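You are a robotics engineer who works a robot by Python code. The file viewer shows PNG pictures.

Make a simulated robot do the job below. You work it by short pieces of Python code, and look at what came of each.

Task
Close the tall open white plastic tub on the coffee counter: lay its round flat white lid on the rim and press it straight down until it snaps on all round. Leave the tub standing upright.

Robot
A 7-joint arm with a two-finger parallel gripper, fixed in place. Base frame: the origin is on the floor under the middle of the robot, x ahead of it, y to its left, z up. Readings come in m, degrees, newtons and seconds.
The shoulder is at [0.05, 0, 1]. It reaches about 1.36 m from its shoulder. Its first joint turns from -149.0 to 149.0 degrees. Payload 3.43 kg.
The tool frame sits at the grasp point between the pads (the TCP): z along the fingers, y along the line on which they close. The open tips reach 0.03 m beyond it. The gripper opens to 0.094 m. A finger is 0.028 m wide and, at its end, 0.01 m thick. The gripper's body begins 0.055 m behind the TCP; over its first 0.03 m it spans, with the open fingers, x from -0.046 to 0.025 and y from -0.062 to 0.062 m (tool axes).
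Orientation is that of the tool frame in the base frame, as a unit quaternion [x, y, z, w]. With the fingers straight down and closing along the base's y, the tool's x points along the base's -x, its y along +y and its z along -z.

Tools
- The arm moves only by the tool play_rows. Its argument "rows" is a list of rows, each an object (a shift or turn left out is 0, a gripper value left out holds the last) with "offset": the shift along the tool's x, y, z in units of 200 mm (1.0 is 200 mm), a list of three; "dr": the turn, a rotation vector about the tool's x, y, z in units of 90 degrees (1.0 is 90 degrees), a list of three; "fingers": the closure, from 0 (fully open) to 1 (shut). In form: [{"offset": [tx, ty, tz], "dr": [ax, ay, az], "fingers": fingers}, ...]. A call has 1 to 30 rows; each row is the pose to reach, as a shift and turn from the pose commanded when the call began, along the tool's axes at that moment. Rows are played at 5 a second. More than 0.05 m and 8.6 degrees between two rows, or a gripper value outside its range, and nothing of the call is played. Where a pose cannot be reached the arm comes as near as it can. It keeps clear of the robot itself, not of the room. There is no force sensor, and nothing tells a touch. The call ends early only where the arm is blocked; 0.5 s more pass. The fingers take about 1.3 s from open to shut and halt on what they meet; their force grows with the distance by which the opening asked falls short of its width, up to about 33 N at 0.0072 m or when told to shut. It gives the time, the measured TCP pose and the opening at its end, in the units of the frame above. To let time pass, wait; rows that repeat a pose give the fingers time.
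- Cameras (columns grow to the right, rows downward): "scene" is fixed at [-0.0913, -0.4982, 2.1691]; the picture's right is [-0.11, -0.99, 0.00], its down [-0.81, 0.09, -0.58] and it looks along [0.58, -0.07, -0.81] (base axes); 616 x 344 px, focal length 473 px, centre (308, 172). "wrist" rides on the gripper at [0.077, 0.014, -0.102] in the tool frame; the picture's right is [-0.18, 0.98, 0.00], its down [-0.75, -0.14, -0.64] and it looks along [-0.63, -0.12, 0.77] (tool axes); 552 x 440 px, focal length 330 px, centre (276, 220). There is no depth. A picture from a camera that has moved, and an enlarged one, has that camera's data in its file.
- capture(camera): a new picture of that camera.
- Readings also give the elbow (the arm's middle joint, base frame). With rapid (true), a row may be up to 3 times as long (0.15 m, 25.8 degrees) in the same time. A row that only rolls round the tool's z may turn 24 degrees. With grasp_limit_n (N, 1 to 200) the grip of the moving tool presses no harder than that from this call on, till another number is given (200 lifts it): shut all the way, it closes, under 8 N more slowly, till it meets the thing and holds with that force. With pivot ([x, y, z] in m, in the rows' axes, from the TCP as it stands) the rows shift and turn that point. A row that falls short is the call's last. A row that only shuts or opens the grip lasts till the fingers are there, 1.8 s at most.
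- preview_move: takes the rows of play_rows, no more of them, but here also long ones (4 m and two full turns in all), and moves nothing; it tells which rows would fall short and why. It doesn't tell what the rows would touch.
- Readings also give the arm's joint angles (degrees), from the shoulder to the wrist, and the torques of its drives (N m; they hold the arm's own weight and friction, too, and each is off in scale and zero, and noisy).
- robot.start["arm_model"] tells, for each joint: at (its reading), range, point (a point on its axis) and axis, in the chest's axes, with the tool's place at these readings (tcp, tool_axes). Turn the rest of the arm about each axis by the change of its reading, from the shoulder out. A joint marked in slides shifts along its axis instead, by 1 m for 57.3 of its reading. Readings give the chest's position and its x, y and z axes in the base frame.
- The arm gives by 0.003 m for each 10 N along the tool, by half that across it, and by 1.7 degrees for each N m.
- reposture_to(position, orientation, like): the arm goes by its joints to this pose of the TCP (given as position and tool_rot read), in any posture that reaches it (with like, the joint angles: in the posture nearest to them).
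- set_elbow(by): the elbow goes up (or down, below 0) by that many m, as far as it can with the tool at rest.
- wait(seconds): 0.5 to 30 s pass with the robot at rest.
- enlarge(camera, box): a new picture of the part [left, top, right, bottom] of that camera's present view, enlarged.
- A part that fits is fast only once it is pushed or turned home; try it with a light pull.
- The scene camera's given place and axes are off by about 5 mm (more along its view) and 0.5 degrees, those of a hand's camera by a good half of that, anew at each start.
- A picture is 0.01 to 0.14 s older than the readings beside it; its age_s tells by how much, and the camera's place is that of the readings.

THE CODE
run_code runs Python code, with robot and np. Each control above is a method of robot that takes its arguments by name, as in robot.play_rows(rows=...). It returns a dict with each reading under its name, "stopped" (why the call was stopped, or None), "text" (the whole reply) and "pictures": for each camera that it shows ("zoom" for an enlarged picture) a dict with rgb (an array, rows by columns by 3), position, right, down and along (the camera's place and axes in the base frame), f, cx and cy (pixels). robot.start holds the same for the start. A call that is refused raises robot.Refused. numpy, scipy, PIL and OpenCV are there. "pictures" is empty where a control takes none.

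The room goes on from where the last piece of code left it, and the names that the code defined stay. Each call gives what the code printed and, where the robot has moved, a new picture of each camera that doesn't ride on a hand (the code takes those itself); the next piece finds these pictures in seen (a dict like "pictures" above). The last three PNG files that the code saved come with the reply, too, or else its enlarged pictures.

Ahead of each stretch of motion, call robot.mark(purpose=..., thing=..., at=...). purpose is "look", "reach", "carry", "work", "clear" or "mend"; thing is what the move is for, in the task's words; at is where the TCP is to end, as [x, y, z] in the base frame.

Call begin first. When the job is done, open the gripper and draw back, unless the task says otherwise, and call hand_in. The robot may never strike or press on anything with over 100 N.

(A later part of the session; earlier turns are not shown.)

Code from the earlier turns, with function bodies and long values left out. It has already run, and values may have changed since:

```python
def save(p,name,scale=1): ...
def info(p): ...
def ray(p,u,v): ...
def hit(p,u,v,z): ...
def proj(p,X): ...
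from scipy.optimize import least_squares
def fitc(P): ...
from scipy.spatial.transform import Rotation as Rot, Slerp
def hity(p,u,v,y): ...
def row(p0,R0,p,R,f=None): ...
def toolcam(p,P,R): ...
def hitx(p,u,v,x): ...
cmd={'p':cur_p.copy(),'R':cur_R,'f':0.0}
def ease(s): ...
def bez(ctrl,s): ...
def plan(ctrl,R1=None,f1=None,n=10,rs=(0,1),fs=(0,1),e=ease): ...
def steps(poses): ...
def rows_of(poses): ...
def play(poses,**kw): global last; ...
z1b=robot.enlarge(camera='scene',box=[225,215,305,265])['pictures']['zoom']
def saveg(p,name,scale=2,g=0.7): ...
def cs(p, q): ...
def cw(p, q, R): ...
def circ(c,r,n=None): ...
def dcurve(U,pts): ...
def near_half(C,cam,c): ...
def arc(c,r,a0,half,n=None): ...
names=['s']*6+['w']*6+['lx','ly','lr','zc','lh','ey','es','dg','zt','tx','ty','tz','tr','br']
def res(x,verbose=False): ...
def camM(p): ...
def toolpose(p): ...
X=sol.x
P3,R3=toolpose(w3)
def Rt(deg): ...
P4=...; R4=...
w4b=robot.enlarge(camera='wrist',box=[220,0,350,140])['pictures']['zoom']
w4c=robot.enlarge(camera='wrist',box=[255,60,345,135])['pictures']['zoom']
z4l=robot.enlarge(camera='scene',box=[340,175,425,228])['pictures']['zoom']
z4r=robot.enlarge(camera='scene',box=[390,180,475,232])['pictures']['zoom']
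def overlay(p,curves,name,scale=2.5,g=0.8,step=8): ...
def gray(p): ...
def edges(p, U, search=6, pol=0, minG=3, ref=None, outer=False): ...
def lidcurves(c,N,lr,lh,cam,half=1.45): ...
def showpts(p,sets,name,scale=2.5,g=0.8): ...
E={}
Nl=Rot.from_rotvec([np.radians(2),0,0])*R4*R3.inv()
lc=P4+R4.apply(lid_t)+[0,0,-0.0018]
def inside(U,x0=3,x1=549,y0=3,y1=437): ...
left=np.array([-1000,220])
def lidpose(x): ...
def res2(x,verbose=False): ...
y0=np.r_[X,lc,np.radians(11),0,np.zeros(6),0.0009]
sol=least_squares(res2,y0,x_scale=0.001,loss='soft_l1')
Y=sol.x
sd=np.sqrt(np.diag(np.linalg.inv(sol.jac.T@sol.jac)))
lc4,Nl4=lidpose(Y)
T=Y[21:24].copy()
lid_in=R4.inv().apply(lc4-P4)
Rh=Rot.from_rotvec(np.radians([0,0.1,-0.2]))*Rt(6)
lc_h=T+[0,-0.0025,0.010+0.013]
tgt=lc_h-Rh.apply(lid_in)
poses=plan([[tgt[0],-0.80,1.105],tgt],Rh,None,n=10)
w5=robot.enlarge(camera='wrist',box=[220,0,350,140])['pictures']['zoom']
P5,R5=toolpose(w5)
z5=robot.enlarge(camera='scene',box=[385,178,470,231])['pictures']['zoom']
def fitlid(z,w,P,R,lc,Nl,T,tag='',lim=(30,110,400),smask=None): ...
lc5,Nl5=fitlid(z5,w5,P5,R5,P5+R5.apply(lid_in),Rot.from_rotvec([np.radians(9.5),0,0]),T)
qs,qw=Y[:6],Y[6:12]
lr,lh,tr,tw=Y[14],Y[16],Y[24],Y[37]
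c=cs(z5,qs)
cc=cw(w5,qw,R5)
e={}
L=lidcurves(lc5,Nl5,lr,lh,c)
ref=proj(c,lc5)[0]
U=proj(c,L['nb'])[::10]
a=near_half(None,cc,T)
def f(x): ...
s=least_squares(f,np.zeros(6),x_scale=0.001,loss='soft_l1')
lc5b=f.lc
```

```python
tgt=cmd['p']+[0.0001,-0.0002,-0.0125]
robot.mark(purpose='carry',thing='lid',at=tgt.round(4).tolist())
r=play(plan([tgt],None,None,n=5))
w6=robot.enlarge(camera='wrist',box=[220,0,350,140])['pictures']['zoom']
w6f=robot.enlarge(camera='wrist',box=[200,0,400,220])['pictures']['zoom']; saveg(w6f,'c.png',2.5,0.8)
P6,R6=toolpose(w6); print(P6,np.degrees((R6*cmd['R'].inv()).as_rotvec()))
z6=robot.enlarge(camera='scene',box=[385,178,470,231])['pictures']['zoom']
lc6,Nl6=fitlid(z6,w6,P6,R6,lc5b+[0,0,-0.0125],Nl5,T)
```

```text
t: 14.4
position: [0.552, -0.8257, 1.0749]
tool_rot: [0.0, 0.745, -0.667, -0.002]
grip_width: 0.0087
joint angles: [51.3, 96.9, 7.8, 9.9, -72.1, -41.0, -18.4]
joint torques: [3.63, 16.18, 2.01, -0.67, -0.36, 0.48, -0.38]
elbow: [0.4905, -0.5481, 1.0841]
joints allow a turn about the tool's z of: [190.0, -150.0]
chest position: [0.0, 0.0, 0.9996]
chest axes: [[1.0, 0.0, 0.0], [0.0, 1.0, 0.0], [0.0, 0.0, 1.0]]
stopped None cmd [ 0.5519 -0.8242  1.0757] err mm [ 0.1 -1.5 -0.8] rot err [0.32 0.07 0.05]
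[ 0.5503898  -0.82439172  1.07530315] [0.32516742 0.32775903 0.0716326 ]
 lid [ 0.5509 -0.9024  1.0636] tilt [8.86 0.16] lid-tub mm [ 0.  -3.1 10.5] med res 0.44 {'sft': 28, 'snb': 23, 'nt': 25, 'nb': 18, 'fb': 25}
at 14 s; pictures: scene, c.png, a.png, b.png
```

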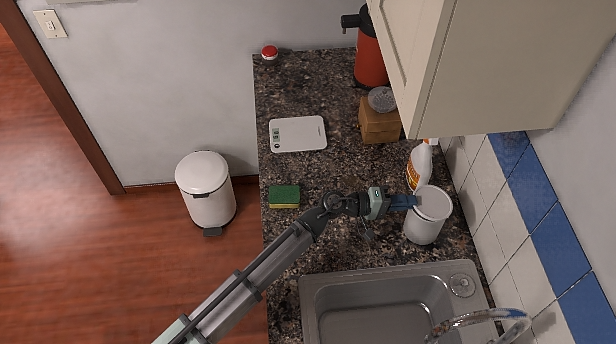

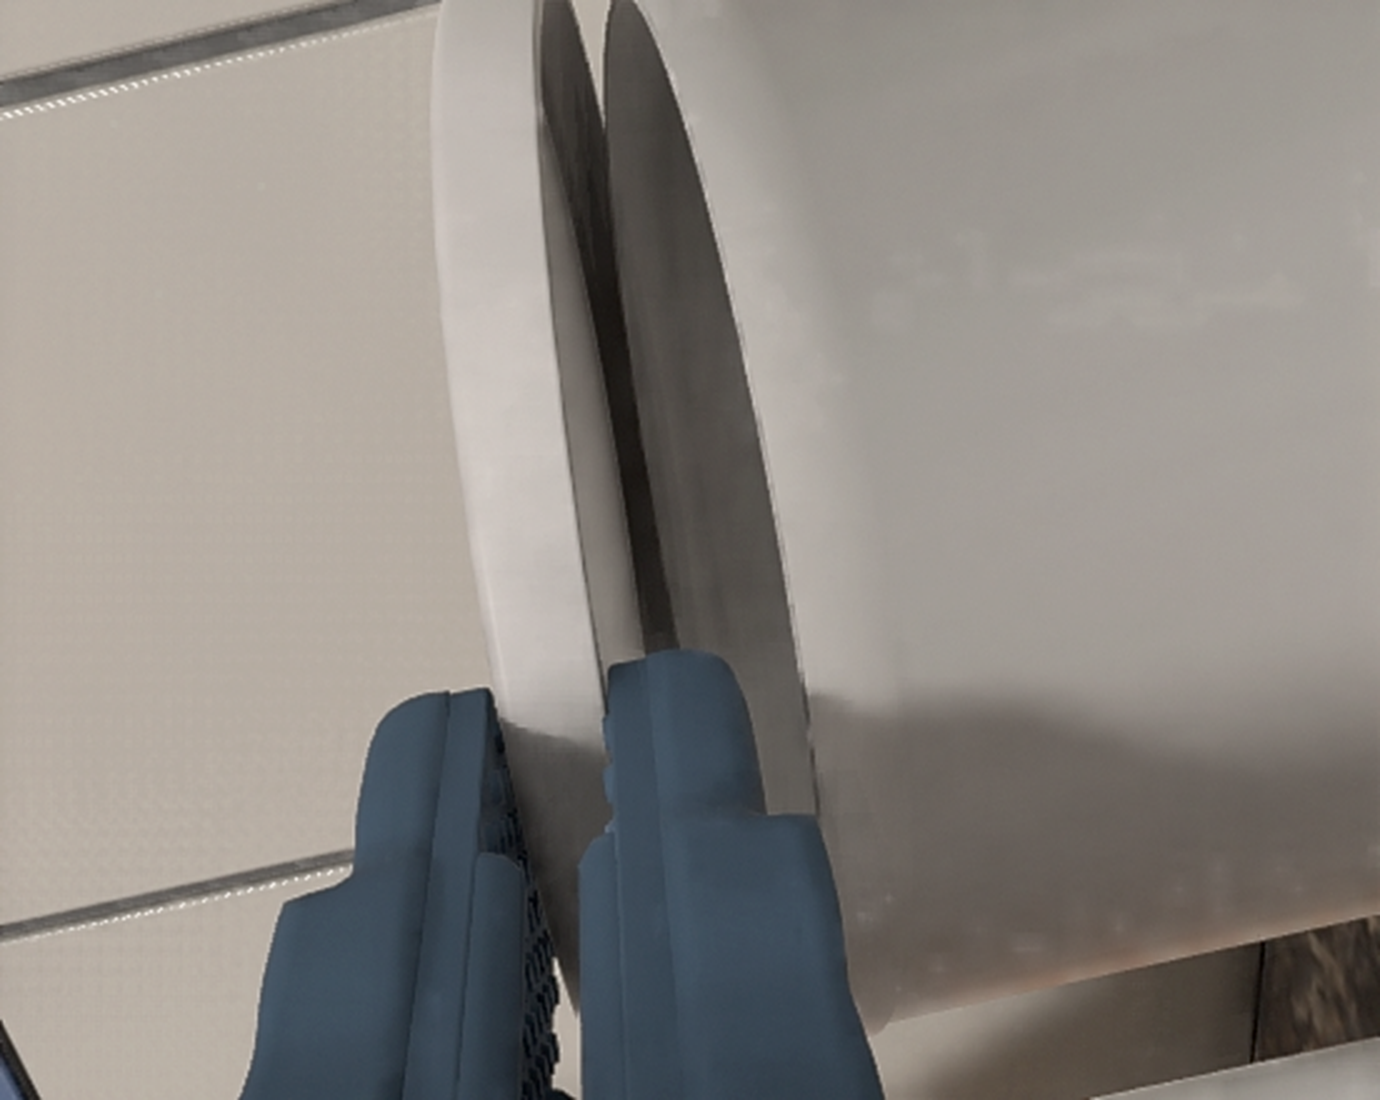

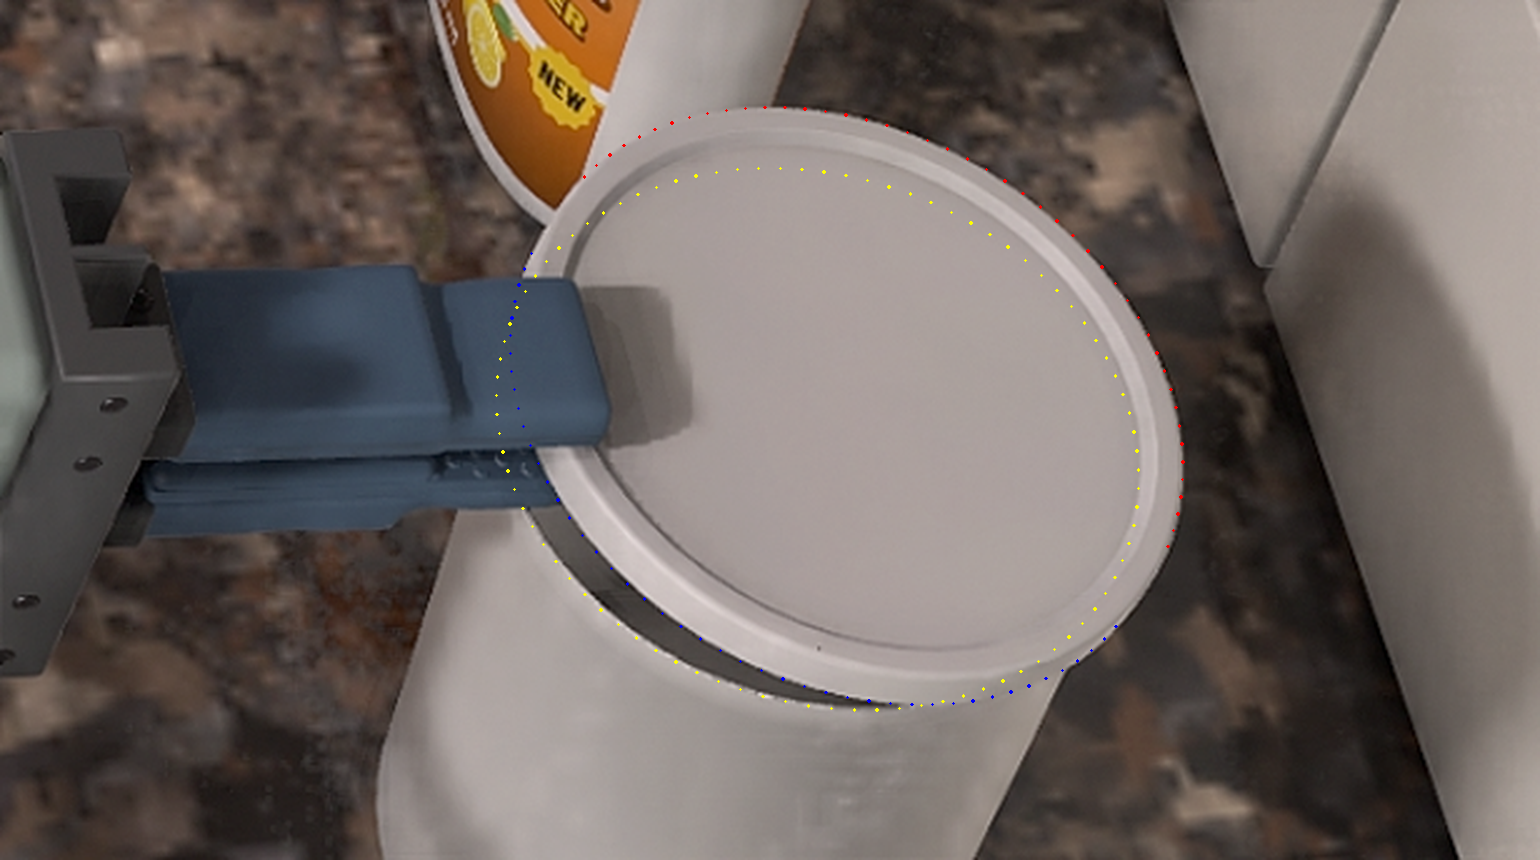

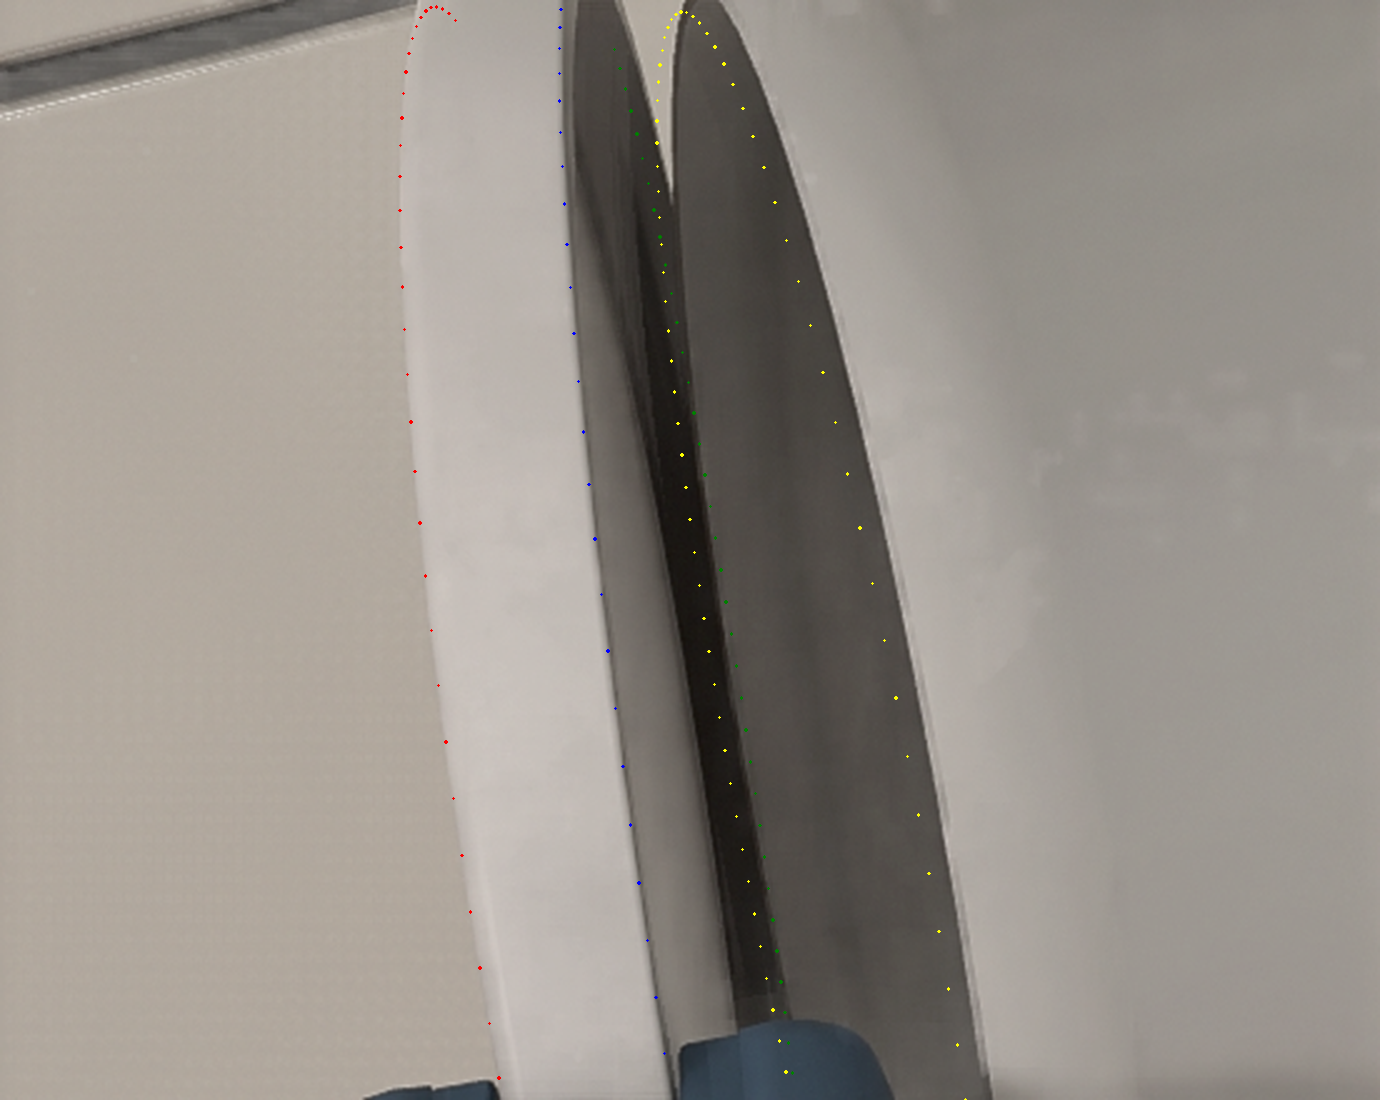

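```python
tgt=cmd['p']+[0,0.009,0.0]
robot.mark(purpose='carry',thing='lid',at=tgt.round(4).tolist())
poses=[(cmd['p'],cmd['R'],0.85)]+plan([tgt],None,None,n=5)
r=play(poses)
w7=robot.enlarge(camera='wrist',box=[220,0,350,140])['pictures']['zoom']
w7f=robot.enlarge(camera='wrist',box=[200,0,400,220])['pictures']['zoom']; saveg(w7f,'c.png',2.5,0.8)
P7,R7=toolpose(w7); print(P7,np.degrees((R7*cmd['R'].inv()).as_rotvec()))
z7=robot.enlarge(camera='scene',box=[385,178,470,231])['pictures']['zoom']
c=cs(z7,Y[:6]); A=lidcurves(lc6,Nl6,lr,lh,c)
overlay(c,[(A['ft'],'red'),(A['nb'],'blue'),(circ(T,Y[24]),'yellow')],'a.png')
```

```text
t: 16.5
position: [0.5515, -0.8171, 1.0761]
tool_rot: [0.002, 0.743, -0.669, -0.002]
grip_width: 0.0147
joint angles: [50.9, 96.9, 7.7, 9.7, -72.7, -41.3, -17.7]
joint torques: [2.79, 15.87, 1.54, -0.86, -0.44, 0.33, -0.5]
elbow: [0.4918, -0.5403, 1.0858]
joints allow a turn about the tool's z of: [190.0, -150.0]
chest position: [0.0, 0.0, 0.9996]
chest axes: [[1.0, 0.0, 0.0], [0.0, 1.0, 0.0], [0.0, 0.0, 1.0]]
stopped None cmd [ 0.5519 -0.8152  1.0757] err mm [-0.4 -1.9  0.4] rot err [-0.   -0.08 -0.12]
[ 0.55102506 -0.81705754  1.07448567] [ 0.03671302 -0.16794356 -0.0618624 ]
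at 17 s; pictures: scene, c.png, a.png
```

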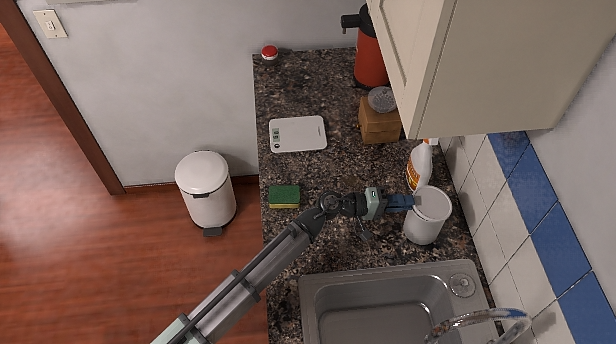

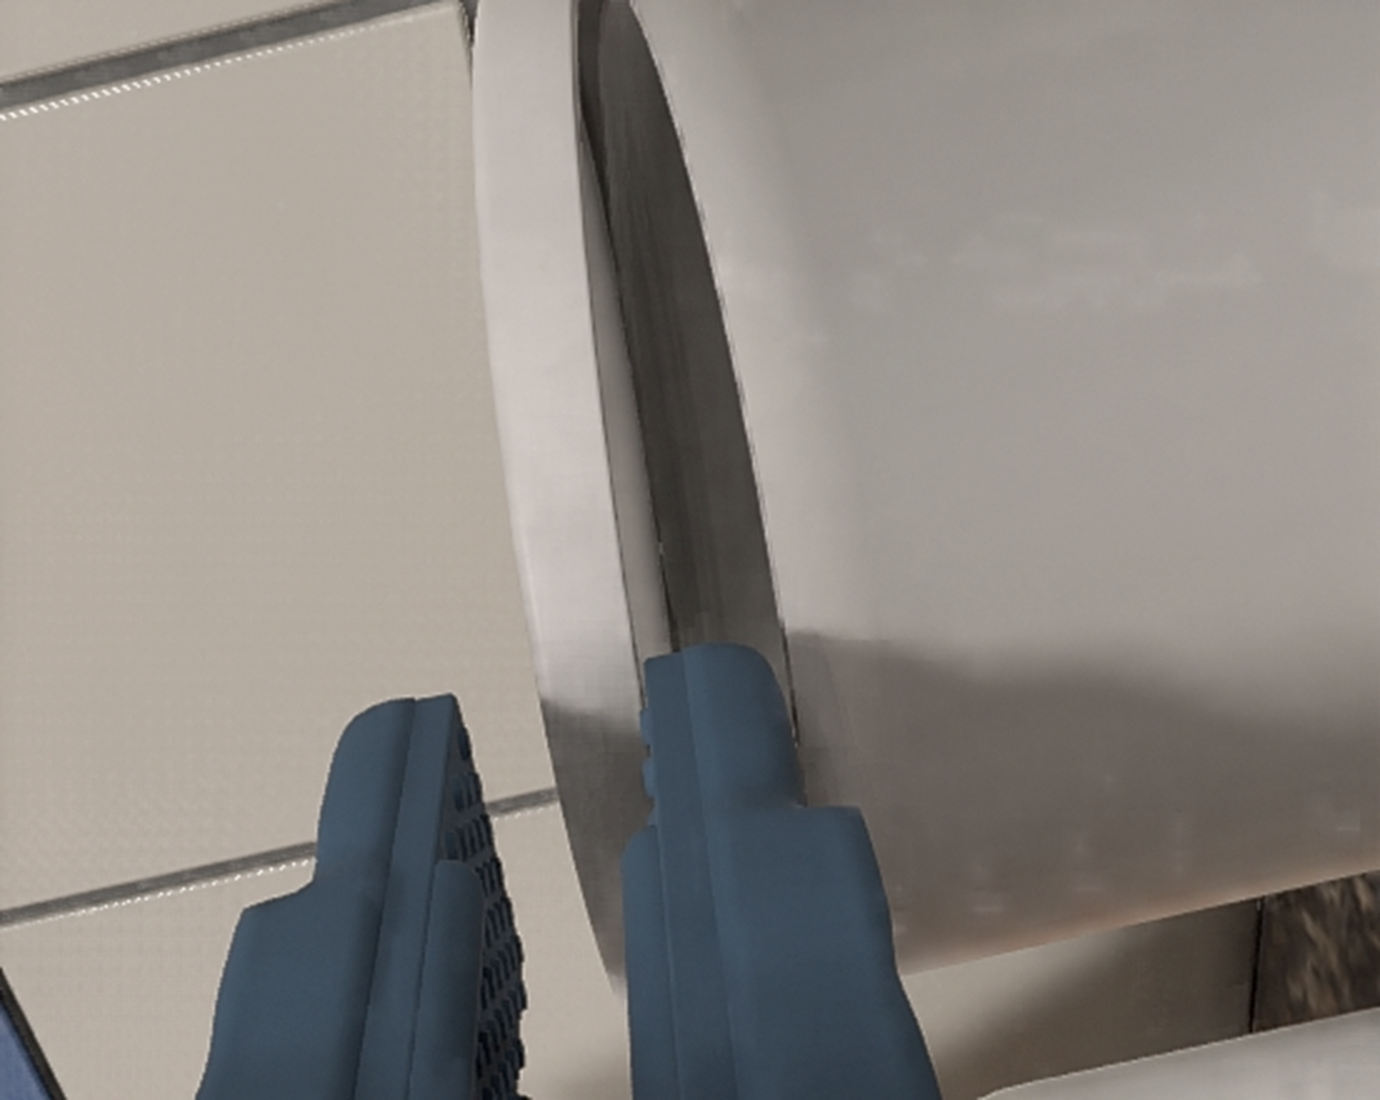

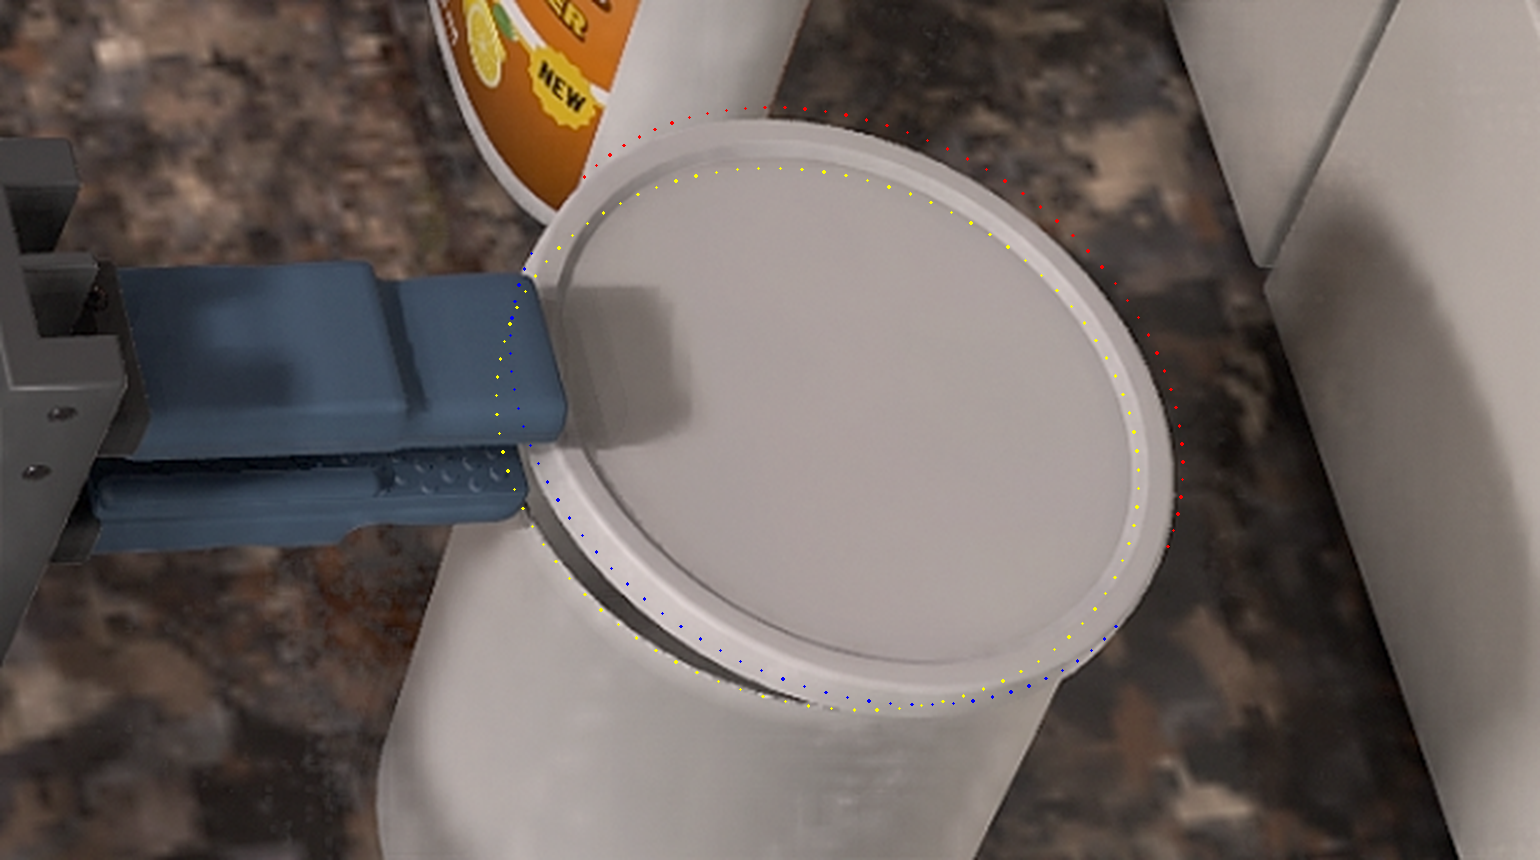

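```python
def fitall(z,w,R,lc,Nl,T,usetn=True,lim=(30,110),draw=True,tubfree=False):
    qs,qw=Y[:6],Y[6:12]+Y[31:37]; dq=np.zeros(6); c=cs(z,qs)
    for it in range(3):
        e={}; S=[9,5,3][it]
        L=lidcurves(lc,Nl,lr,lh,c); ref=proj(c,lc)[0]
        U=proj(c,L['ft'])[::10]; e['sft']=edges(z,U[U[:,0]>ref[0]-40],S,-1,5,ref)
        U=proj(c,L['nb'])[::10]; e['snb']=edges(z,U[(U[:,1]>ref[1]+40)&(U[:,0]<ref[0]-20)],min(S,4),-1,6,ref)
        cc=cw(w,qw+dq,R); L=lidcurves(lc,Nl,lr,lh,cc,1.25)
        e['nt']=edges(w,inside(proj(cc,L['nt'])[::6],y0=lim[0]),S+3,1,2,left)
        e['nb']=edges(w,inside(proj(cc,L['nb'])[::6],y0=lim[1]),S+3,-1,4,left)
        a=near_half(None,cc,T)
        e['tn']=edges(w,inside(proj(cc,arc(T,tr-tw,a,1.3))[::6],y0=20,y1=390),S+3,1,4,left) if usetn else []
        def f(x):
            N=Rot.from_rotvec([x[3],x[4],0]); cc=cw(w,qw+x[5:11],R); A=lidcurves(x[:3],N,lr,lh,c,1.6); B=lidcurves(x[:3],N,lr,lh,cc,1.4); o=[x[5:8]/0.001,x[8:11]/np.radians(0.2)]
            for k,cam,C in [('sft',c,A['ft']),('snb',c,A['nb']),('nt',cc,B['nt']),('nb',cc,B['nb']),('tn',cc,arc(T,tr-tw,a,1.45))]:
                if len(e[k]): o.append(dcurve(proj(cam,C),e[k]))
            return np.concatenate(o)
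        s=least_squares(f,np.r_[lc,Nl.as_rotvec()[:2],dq],x_scale=0.001,loss='soft_l1',f_scale=0.7); lc=s.x[:3]; Nl=Rot.from_rotvec([s.x[3],s.x[4],0]); dq=s.x[5:]
    print('lid',lc.round(4),'tilt',np.degrees(s.x[3:5]).round(2),'lid-tub mm',((lc-T)*1000).round(1),'dq',dq.round(4),'med res',np.median(np.abs(s.fun)).round(2),{k:len(v) for k,v in e.items()})
    cc=cw(w,qw+dq,R); A=lidcurves(lc,Nl,lr,lh,c); B=lidcurves(lc,Nl,lr,lh,cc)
    if draw:
        overlay(c,[(A['ft'],'red'),(A['nb'],'blue'),(circ(T,tr),'yellow')],'a.png')
        overlay(cc,[(B['nt'],'red'),(B['nb'],'blue'),(circ(T,tr),'yellow')],'b.png',step=6)
    return lc,Nl,dq
lc7,Nl7,dq7=fitall(z7,w7,R7,T+[0,-0.001,0.008],Rot.from_rotvec([np.radians(9),0,0]),T)
# lower fingertip corner (tool +x side) from both cameras
o1,d1=ray(cs(z7,Y[:6]),529/2.5,492/2.5); o2,d2=ray(cw(w7f,Y[6:12]+Y[31:37]+dq7,R7),644/2.5,658/2.5)
t=np.linalg.lstsq(np.stack([d1,-d2],1),o2-o1,rcond=None)[0]; print('tip corner - T',((o1+t[0]*d1-T)*1000).round(1),((o2+t[1]*d2-T)*1000).round(1))
print('kinematic',((P7+R7.apply([0.014,0.0147/2+0.0008,0.0304])-T)*1000).round(1))
```

```text
lid [ 0.5516 -0.9026  1.0584] tilt [ 9.96 -0.17] lid-tub mm [ 0.6 -3.3  5.4] dq [-0.0007 -0.0001 -0.0013 -0.0002 -0.0022  0.001 ] med res 0.21 {'sft': 29, 'snb': 11, 'nt': 25, 'nb': 17, 'tn': 0}
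tip corner - T [-12.2  54.5  10.2] [-12.6  54.4  10.1]
kinematic [-14.   53.   10.1]
at 17 s; pictures: a.png, b.png
```

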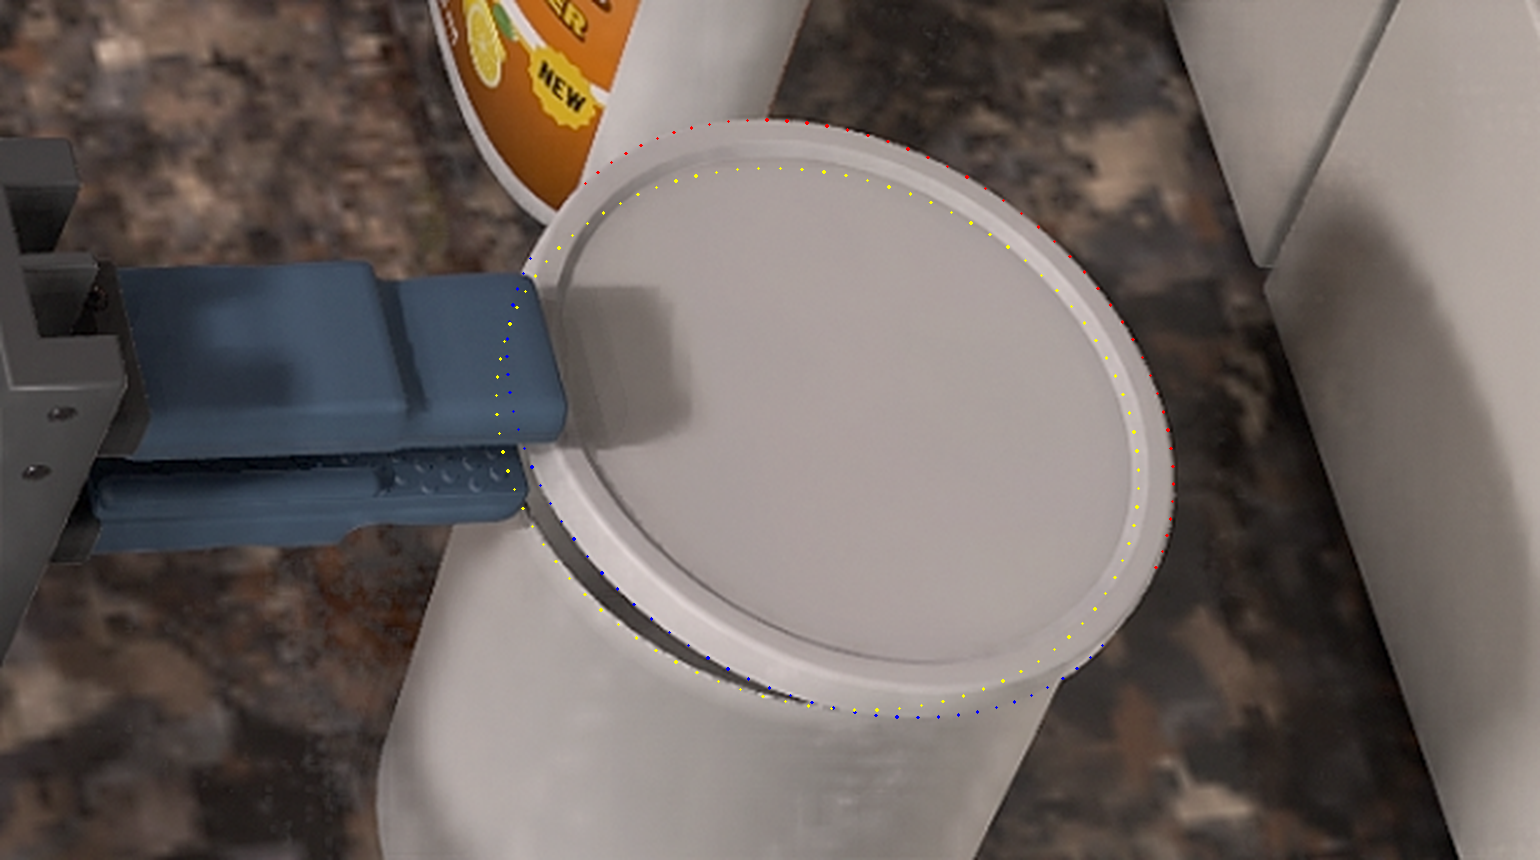

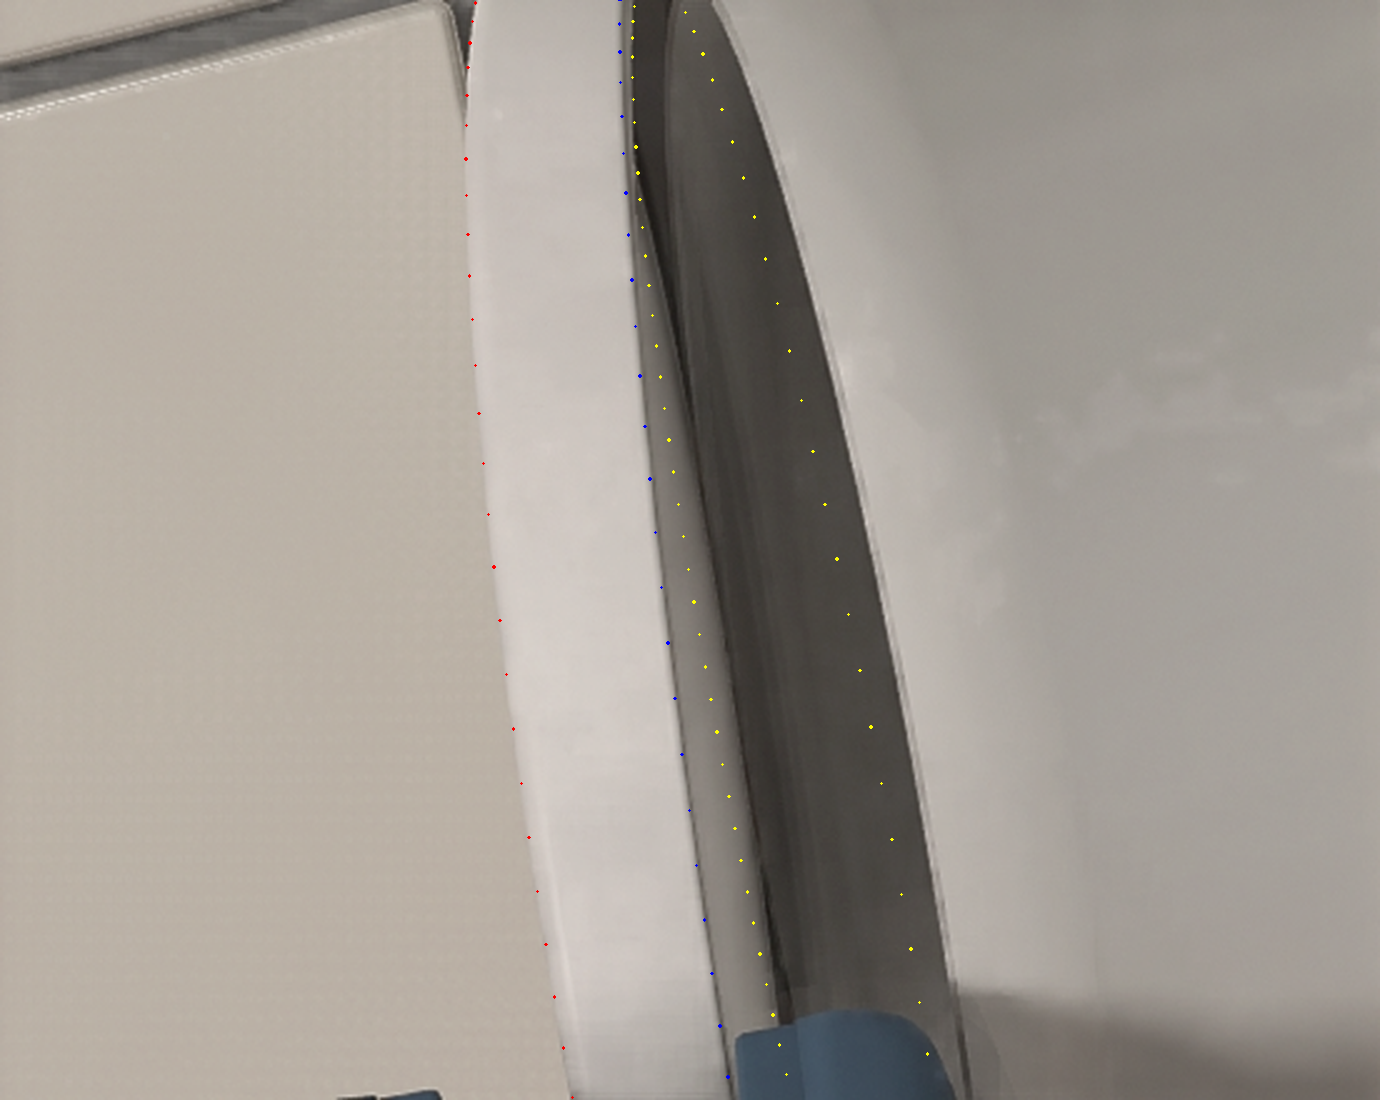

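```python
def fitall(z,w,R,lc,Nl,T,usetn=True,lim=(30,110),draw=True,dq=np.zeros(6),S0=9):
    qs,qw=Y[:6],Y[6:12]+Y[31:37]; c=cs(z,qs)
    for it in range(3):
        e={}; S=[S0,5,3][it]
        L=lidcurves(lc,Nl,lr,lh,c); ref=proj(c,lc)[0]
        U=proj(c,L['ft'])[::10]; e['sft']=edges(z,U[U[:,0]>ref[0]-40],S,-1,5,ref)
        U=proj(c,L['nb'])[::10]; e['snb']=edges(z,U[(U[:,1]>ref[1]+40)&(U[:,0]<ref[0]-20)],min(S,4),-1,6 if usetn else 2,ref)
        cc=cw(w,qw+dq,R); L=lidcurves(lc,Nl,lr,lh,cc,1.25)
        e['nt']=edges(w,inside(proj(cc,L['nt'])[::6],y0=lim[0]),S+3,1,2,left)
        e['nb']=edges(w,inside(proj(cc,L['nb'])[::6],y0=lim[1]),S+3,-1,4 if usetn else 1.5,left)
        a=near_half(None,cc,T)
        e['tn']=edges(w,inside(proj(cc,arc(T,tr-tw,a,1.3))[::6],y0=20,y1=390),2*S+3,1,4,left) if usetn else []
        def f(x):
            N=Rot.from_rotvec([x[3],x[4],0]); cc=cw(w,qw+x[5:11],R); A=lidcurves(x[:3],N,lr,lh,c,1.6); B=lidcurves(x[:3],N,lr,lh,cc,1.4); o=[x[5:8]/0.0015,x[8:11]/np.radians(0.2)]
            for k,cam,C in [('sft',c,A['ft']),('snb',c,A['nb']),('nt',cc,B['nt']),('nb',cc,B['nb']),('tn',cc,arc(T,tr-tw,a,1.45))]:
                if len(e[k]): o.append(dcurve(proj(cam,C),e[k]))
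            return np.concatenate(o)
        s=least_squares(f,np.r_[lc,Nl.as_rotvec()[:2],dq],x_scale=0.001,loss='soft_l1',f_scale=0.7); lc=s.x[:3]; Nl=Rot.from_rotvec([s.x[3],s.x[4],0]); dq=s.x[5:]
    print('lid',lc.round(4),'tilt',np.degrees(s.x[3:5]).round(2),'lid-tub mm',((lc-T)*1000).round(1),'dq',dq.round(4),'med res',np.median(np.abs(s.fun)).round(2),{k:len(v) for k,v in e.items()})
    cc=cw(w,qw+dq,R); A=lidcurves(lc,Nl,lr,lh,c); B=lidcurves(lc,Nl,lr,lh,cc)
    if draw:
        overlay(c,[(A['ft'],'red'),(A['nb'],'blue'),(circ(T,tr),'yellow')],'a.png')
        overlay(cc,[(B['nt'],'red'),(B['nb'],'blue'),(circ(T,tr),'yellow')],'b.png',step=6)
    return lc,Nl,dq
lc7,Nl7,dq7=fitall(z7,w7,R7,lc7,Nl7,T,dq=dq7,S0=12)
o1,d1=ray(cs(z7,Y[:6]),529/2.5,492/2.5); o2,d2=ray(cw(w7f,Y[6:12]+Y[31:37]+dq7,R7),644/2.5,658/2.5)
t=np.linalg.lstsq(np.stack([d1,-d2],1),o2-o1,rcond=None)[0]; print('tip corner - T',((o1+t[0]*d1-T)*1000).round(1),((o2+t[1]*d2-T)*1000).round(1))
print('near skirt bottom outer',((lc7+Nl7.apply([0,lr,-lh/2])-T)*1000).round(1),'far',((lc7+Nl7.apply([0,-lr,-lh/2])-T)*1000).round(1))
```

```text
lid [ 0.5505 -0.902   1.0602] tilt [10.16 -0.17] lid-tub mm [-0.4 -2.6  7.2] dq [-0.0007 -0.0019 -0.0027  0.0008 -0.0009 -0.0004] med res 0.04 {'sft': 29, 'snb': 11, 'nt': 24, 'nb': 18, 'tn': 25}
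tip corner - T [-13.1  55.   11.8] [-12.6  55.3  12. ]
near skirt bottom outer [-0.4 54.3 12.9] far [ -0.4 -58.   -7.2]
at 17 s; pictures: a.png, b.png
```

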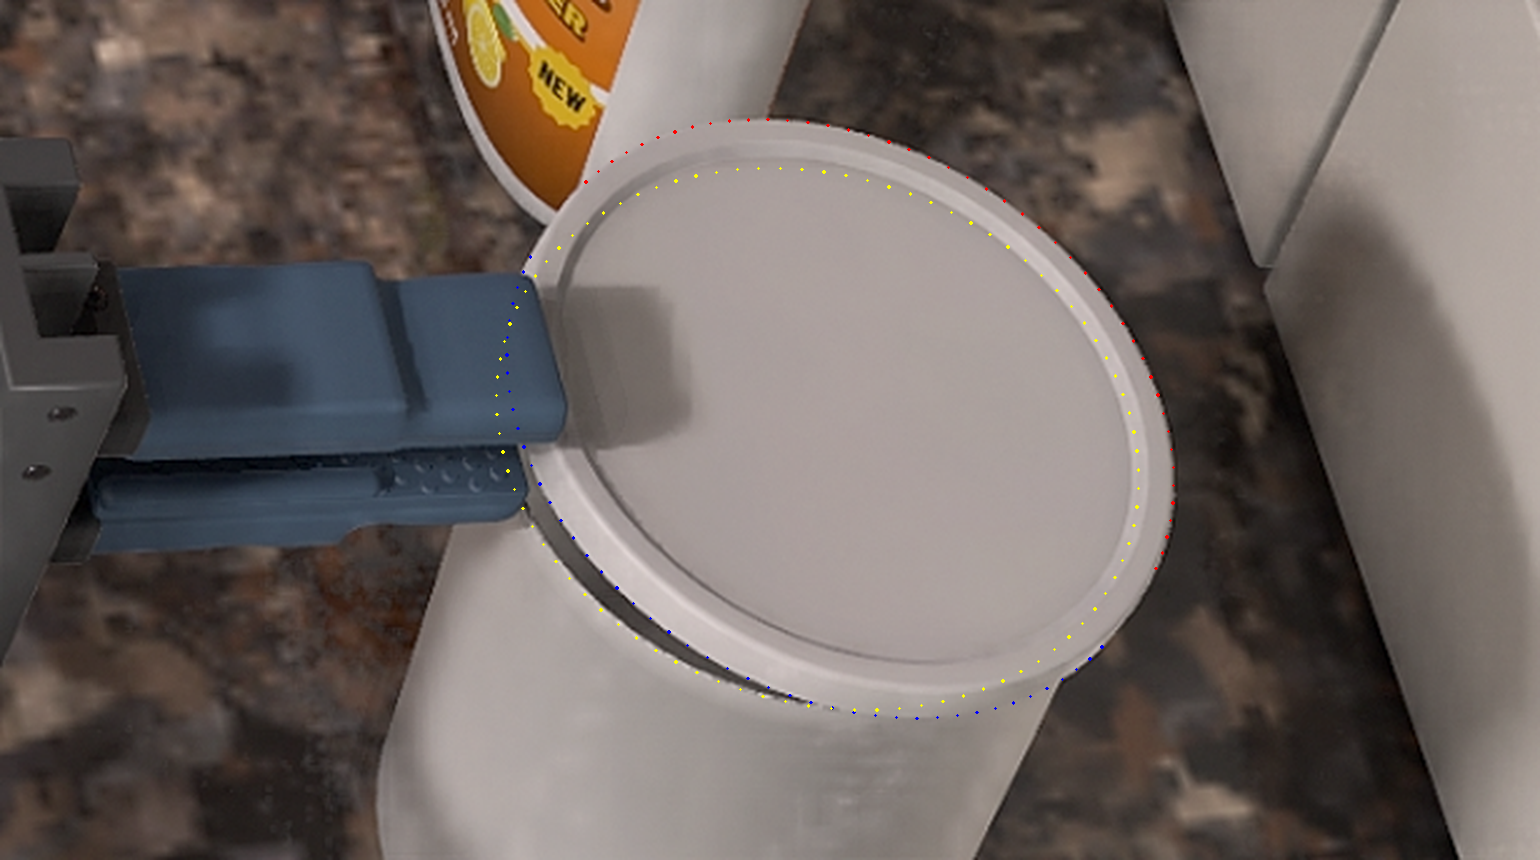

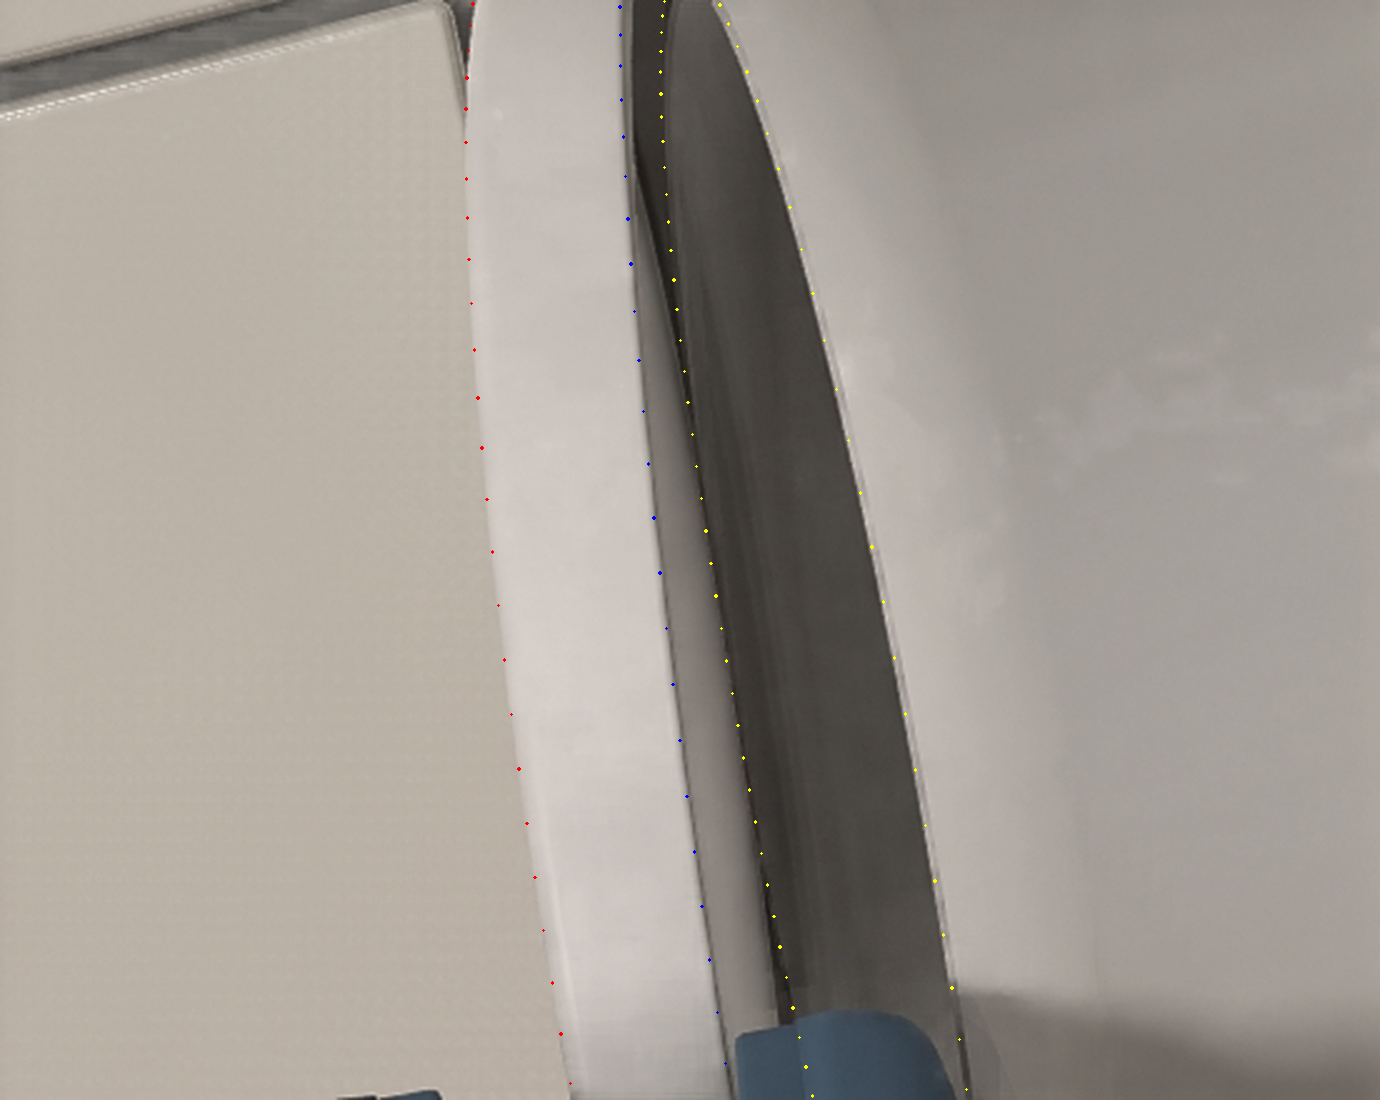

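```python
w7t=robot.enlarge(camera='wrist',box=[250,0,330,74])['pictures']['zoom']
cc=cw(w7t,Y[6:12]+Y[31:37]+dq7,R7); up=Nl7.apply([0,0,1])
saveg(w7t,'a.png',2.5,0.6)
overlay(cc,[(circ(lc7-up*lh/2,r_,Nl7),col) for r_,col in [(lr,'blue'),(lr-0.0015,'red'),(lr-0.003,'green')]],'b.png',g=0.6,step=2)
z7t=robot.enlarge(camera='scene',box=[390,185,445,220])['pictures']['zoom']; saveg(z7t,'c.png',2.5,0.7)
```

```text
at 17 s; pictures: a.png, b.png, c.png
```

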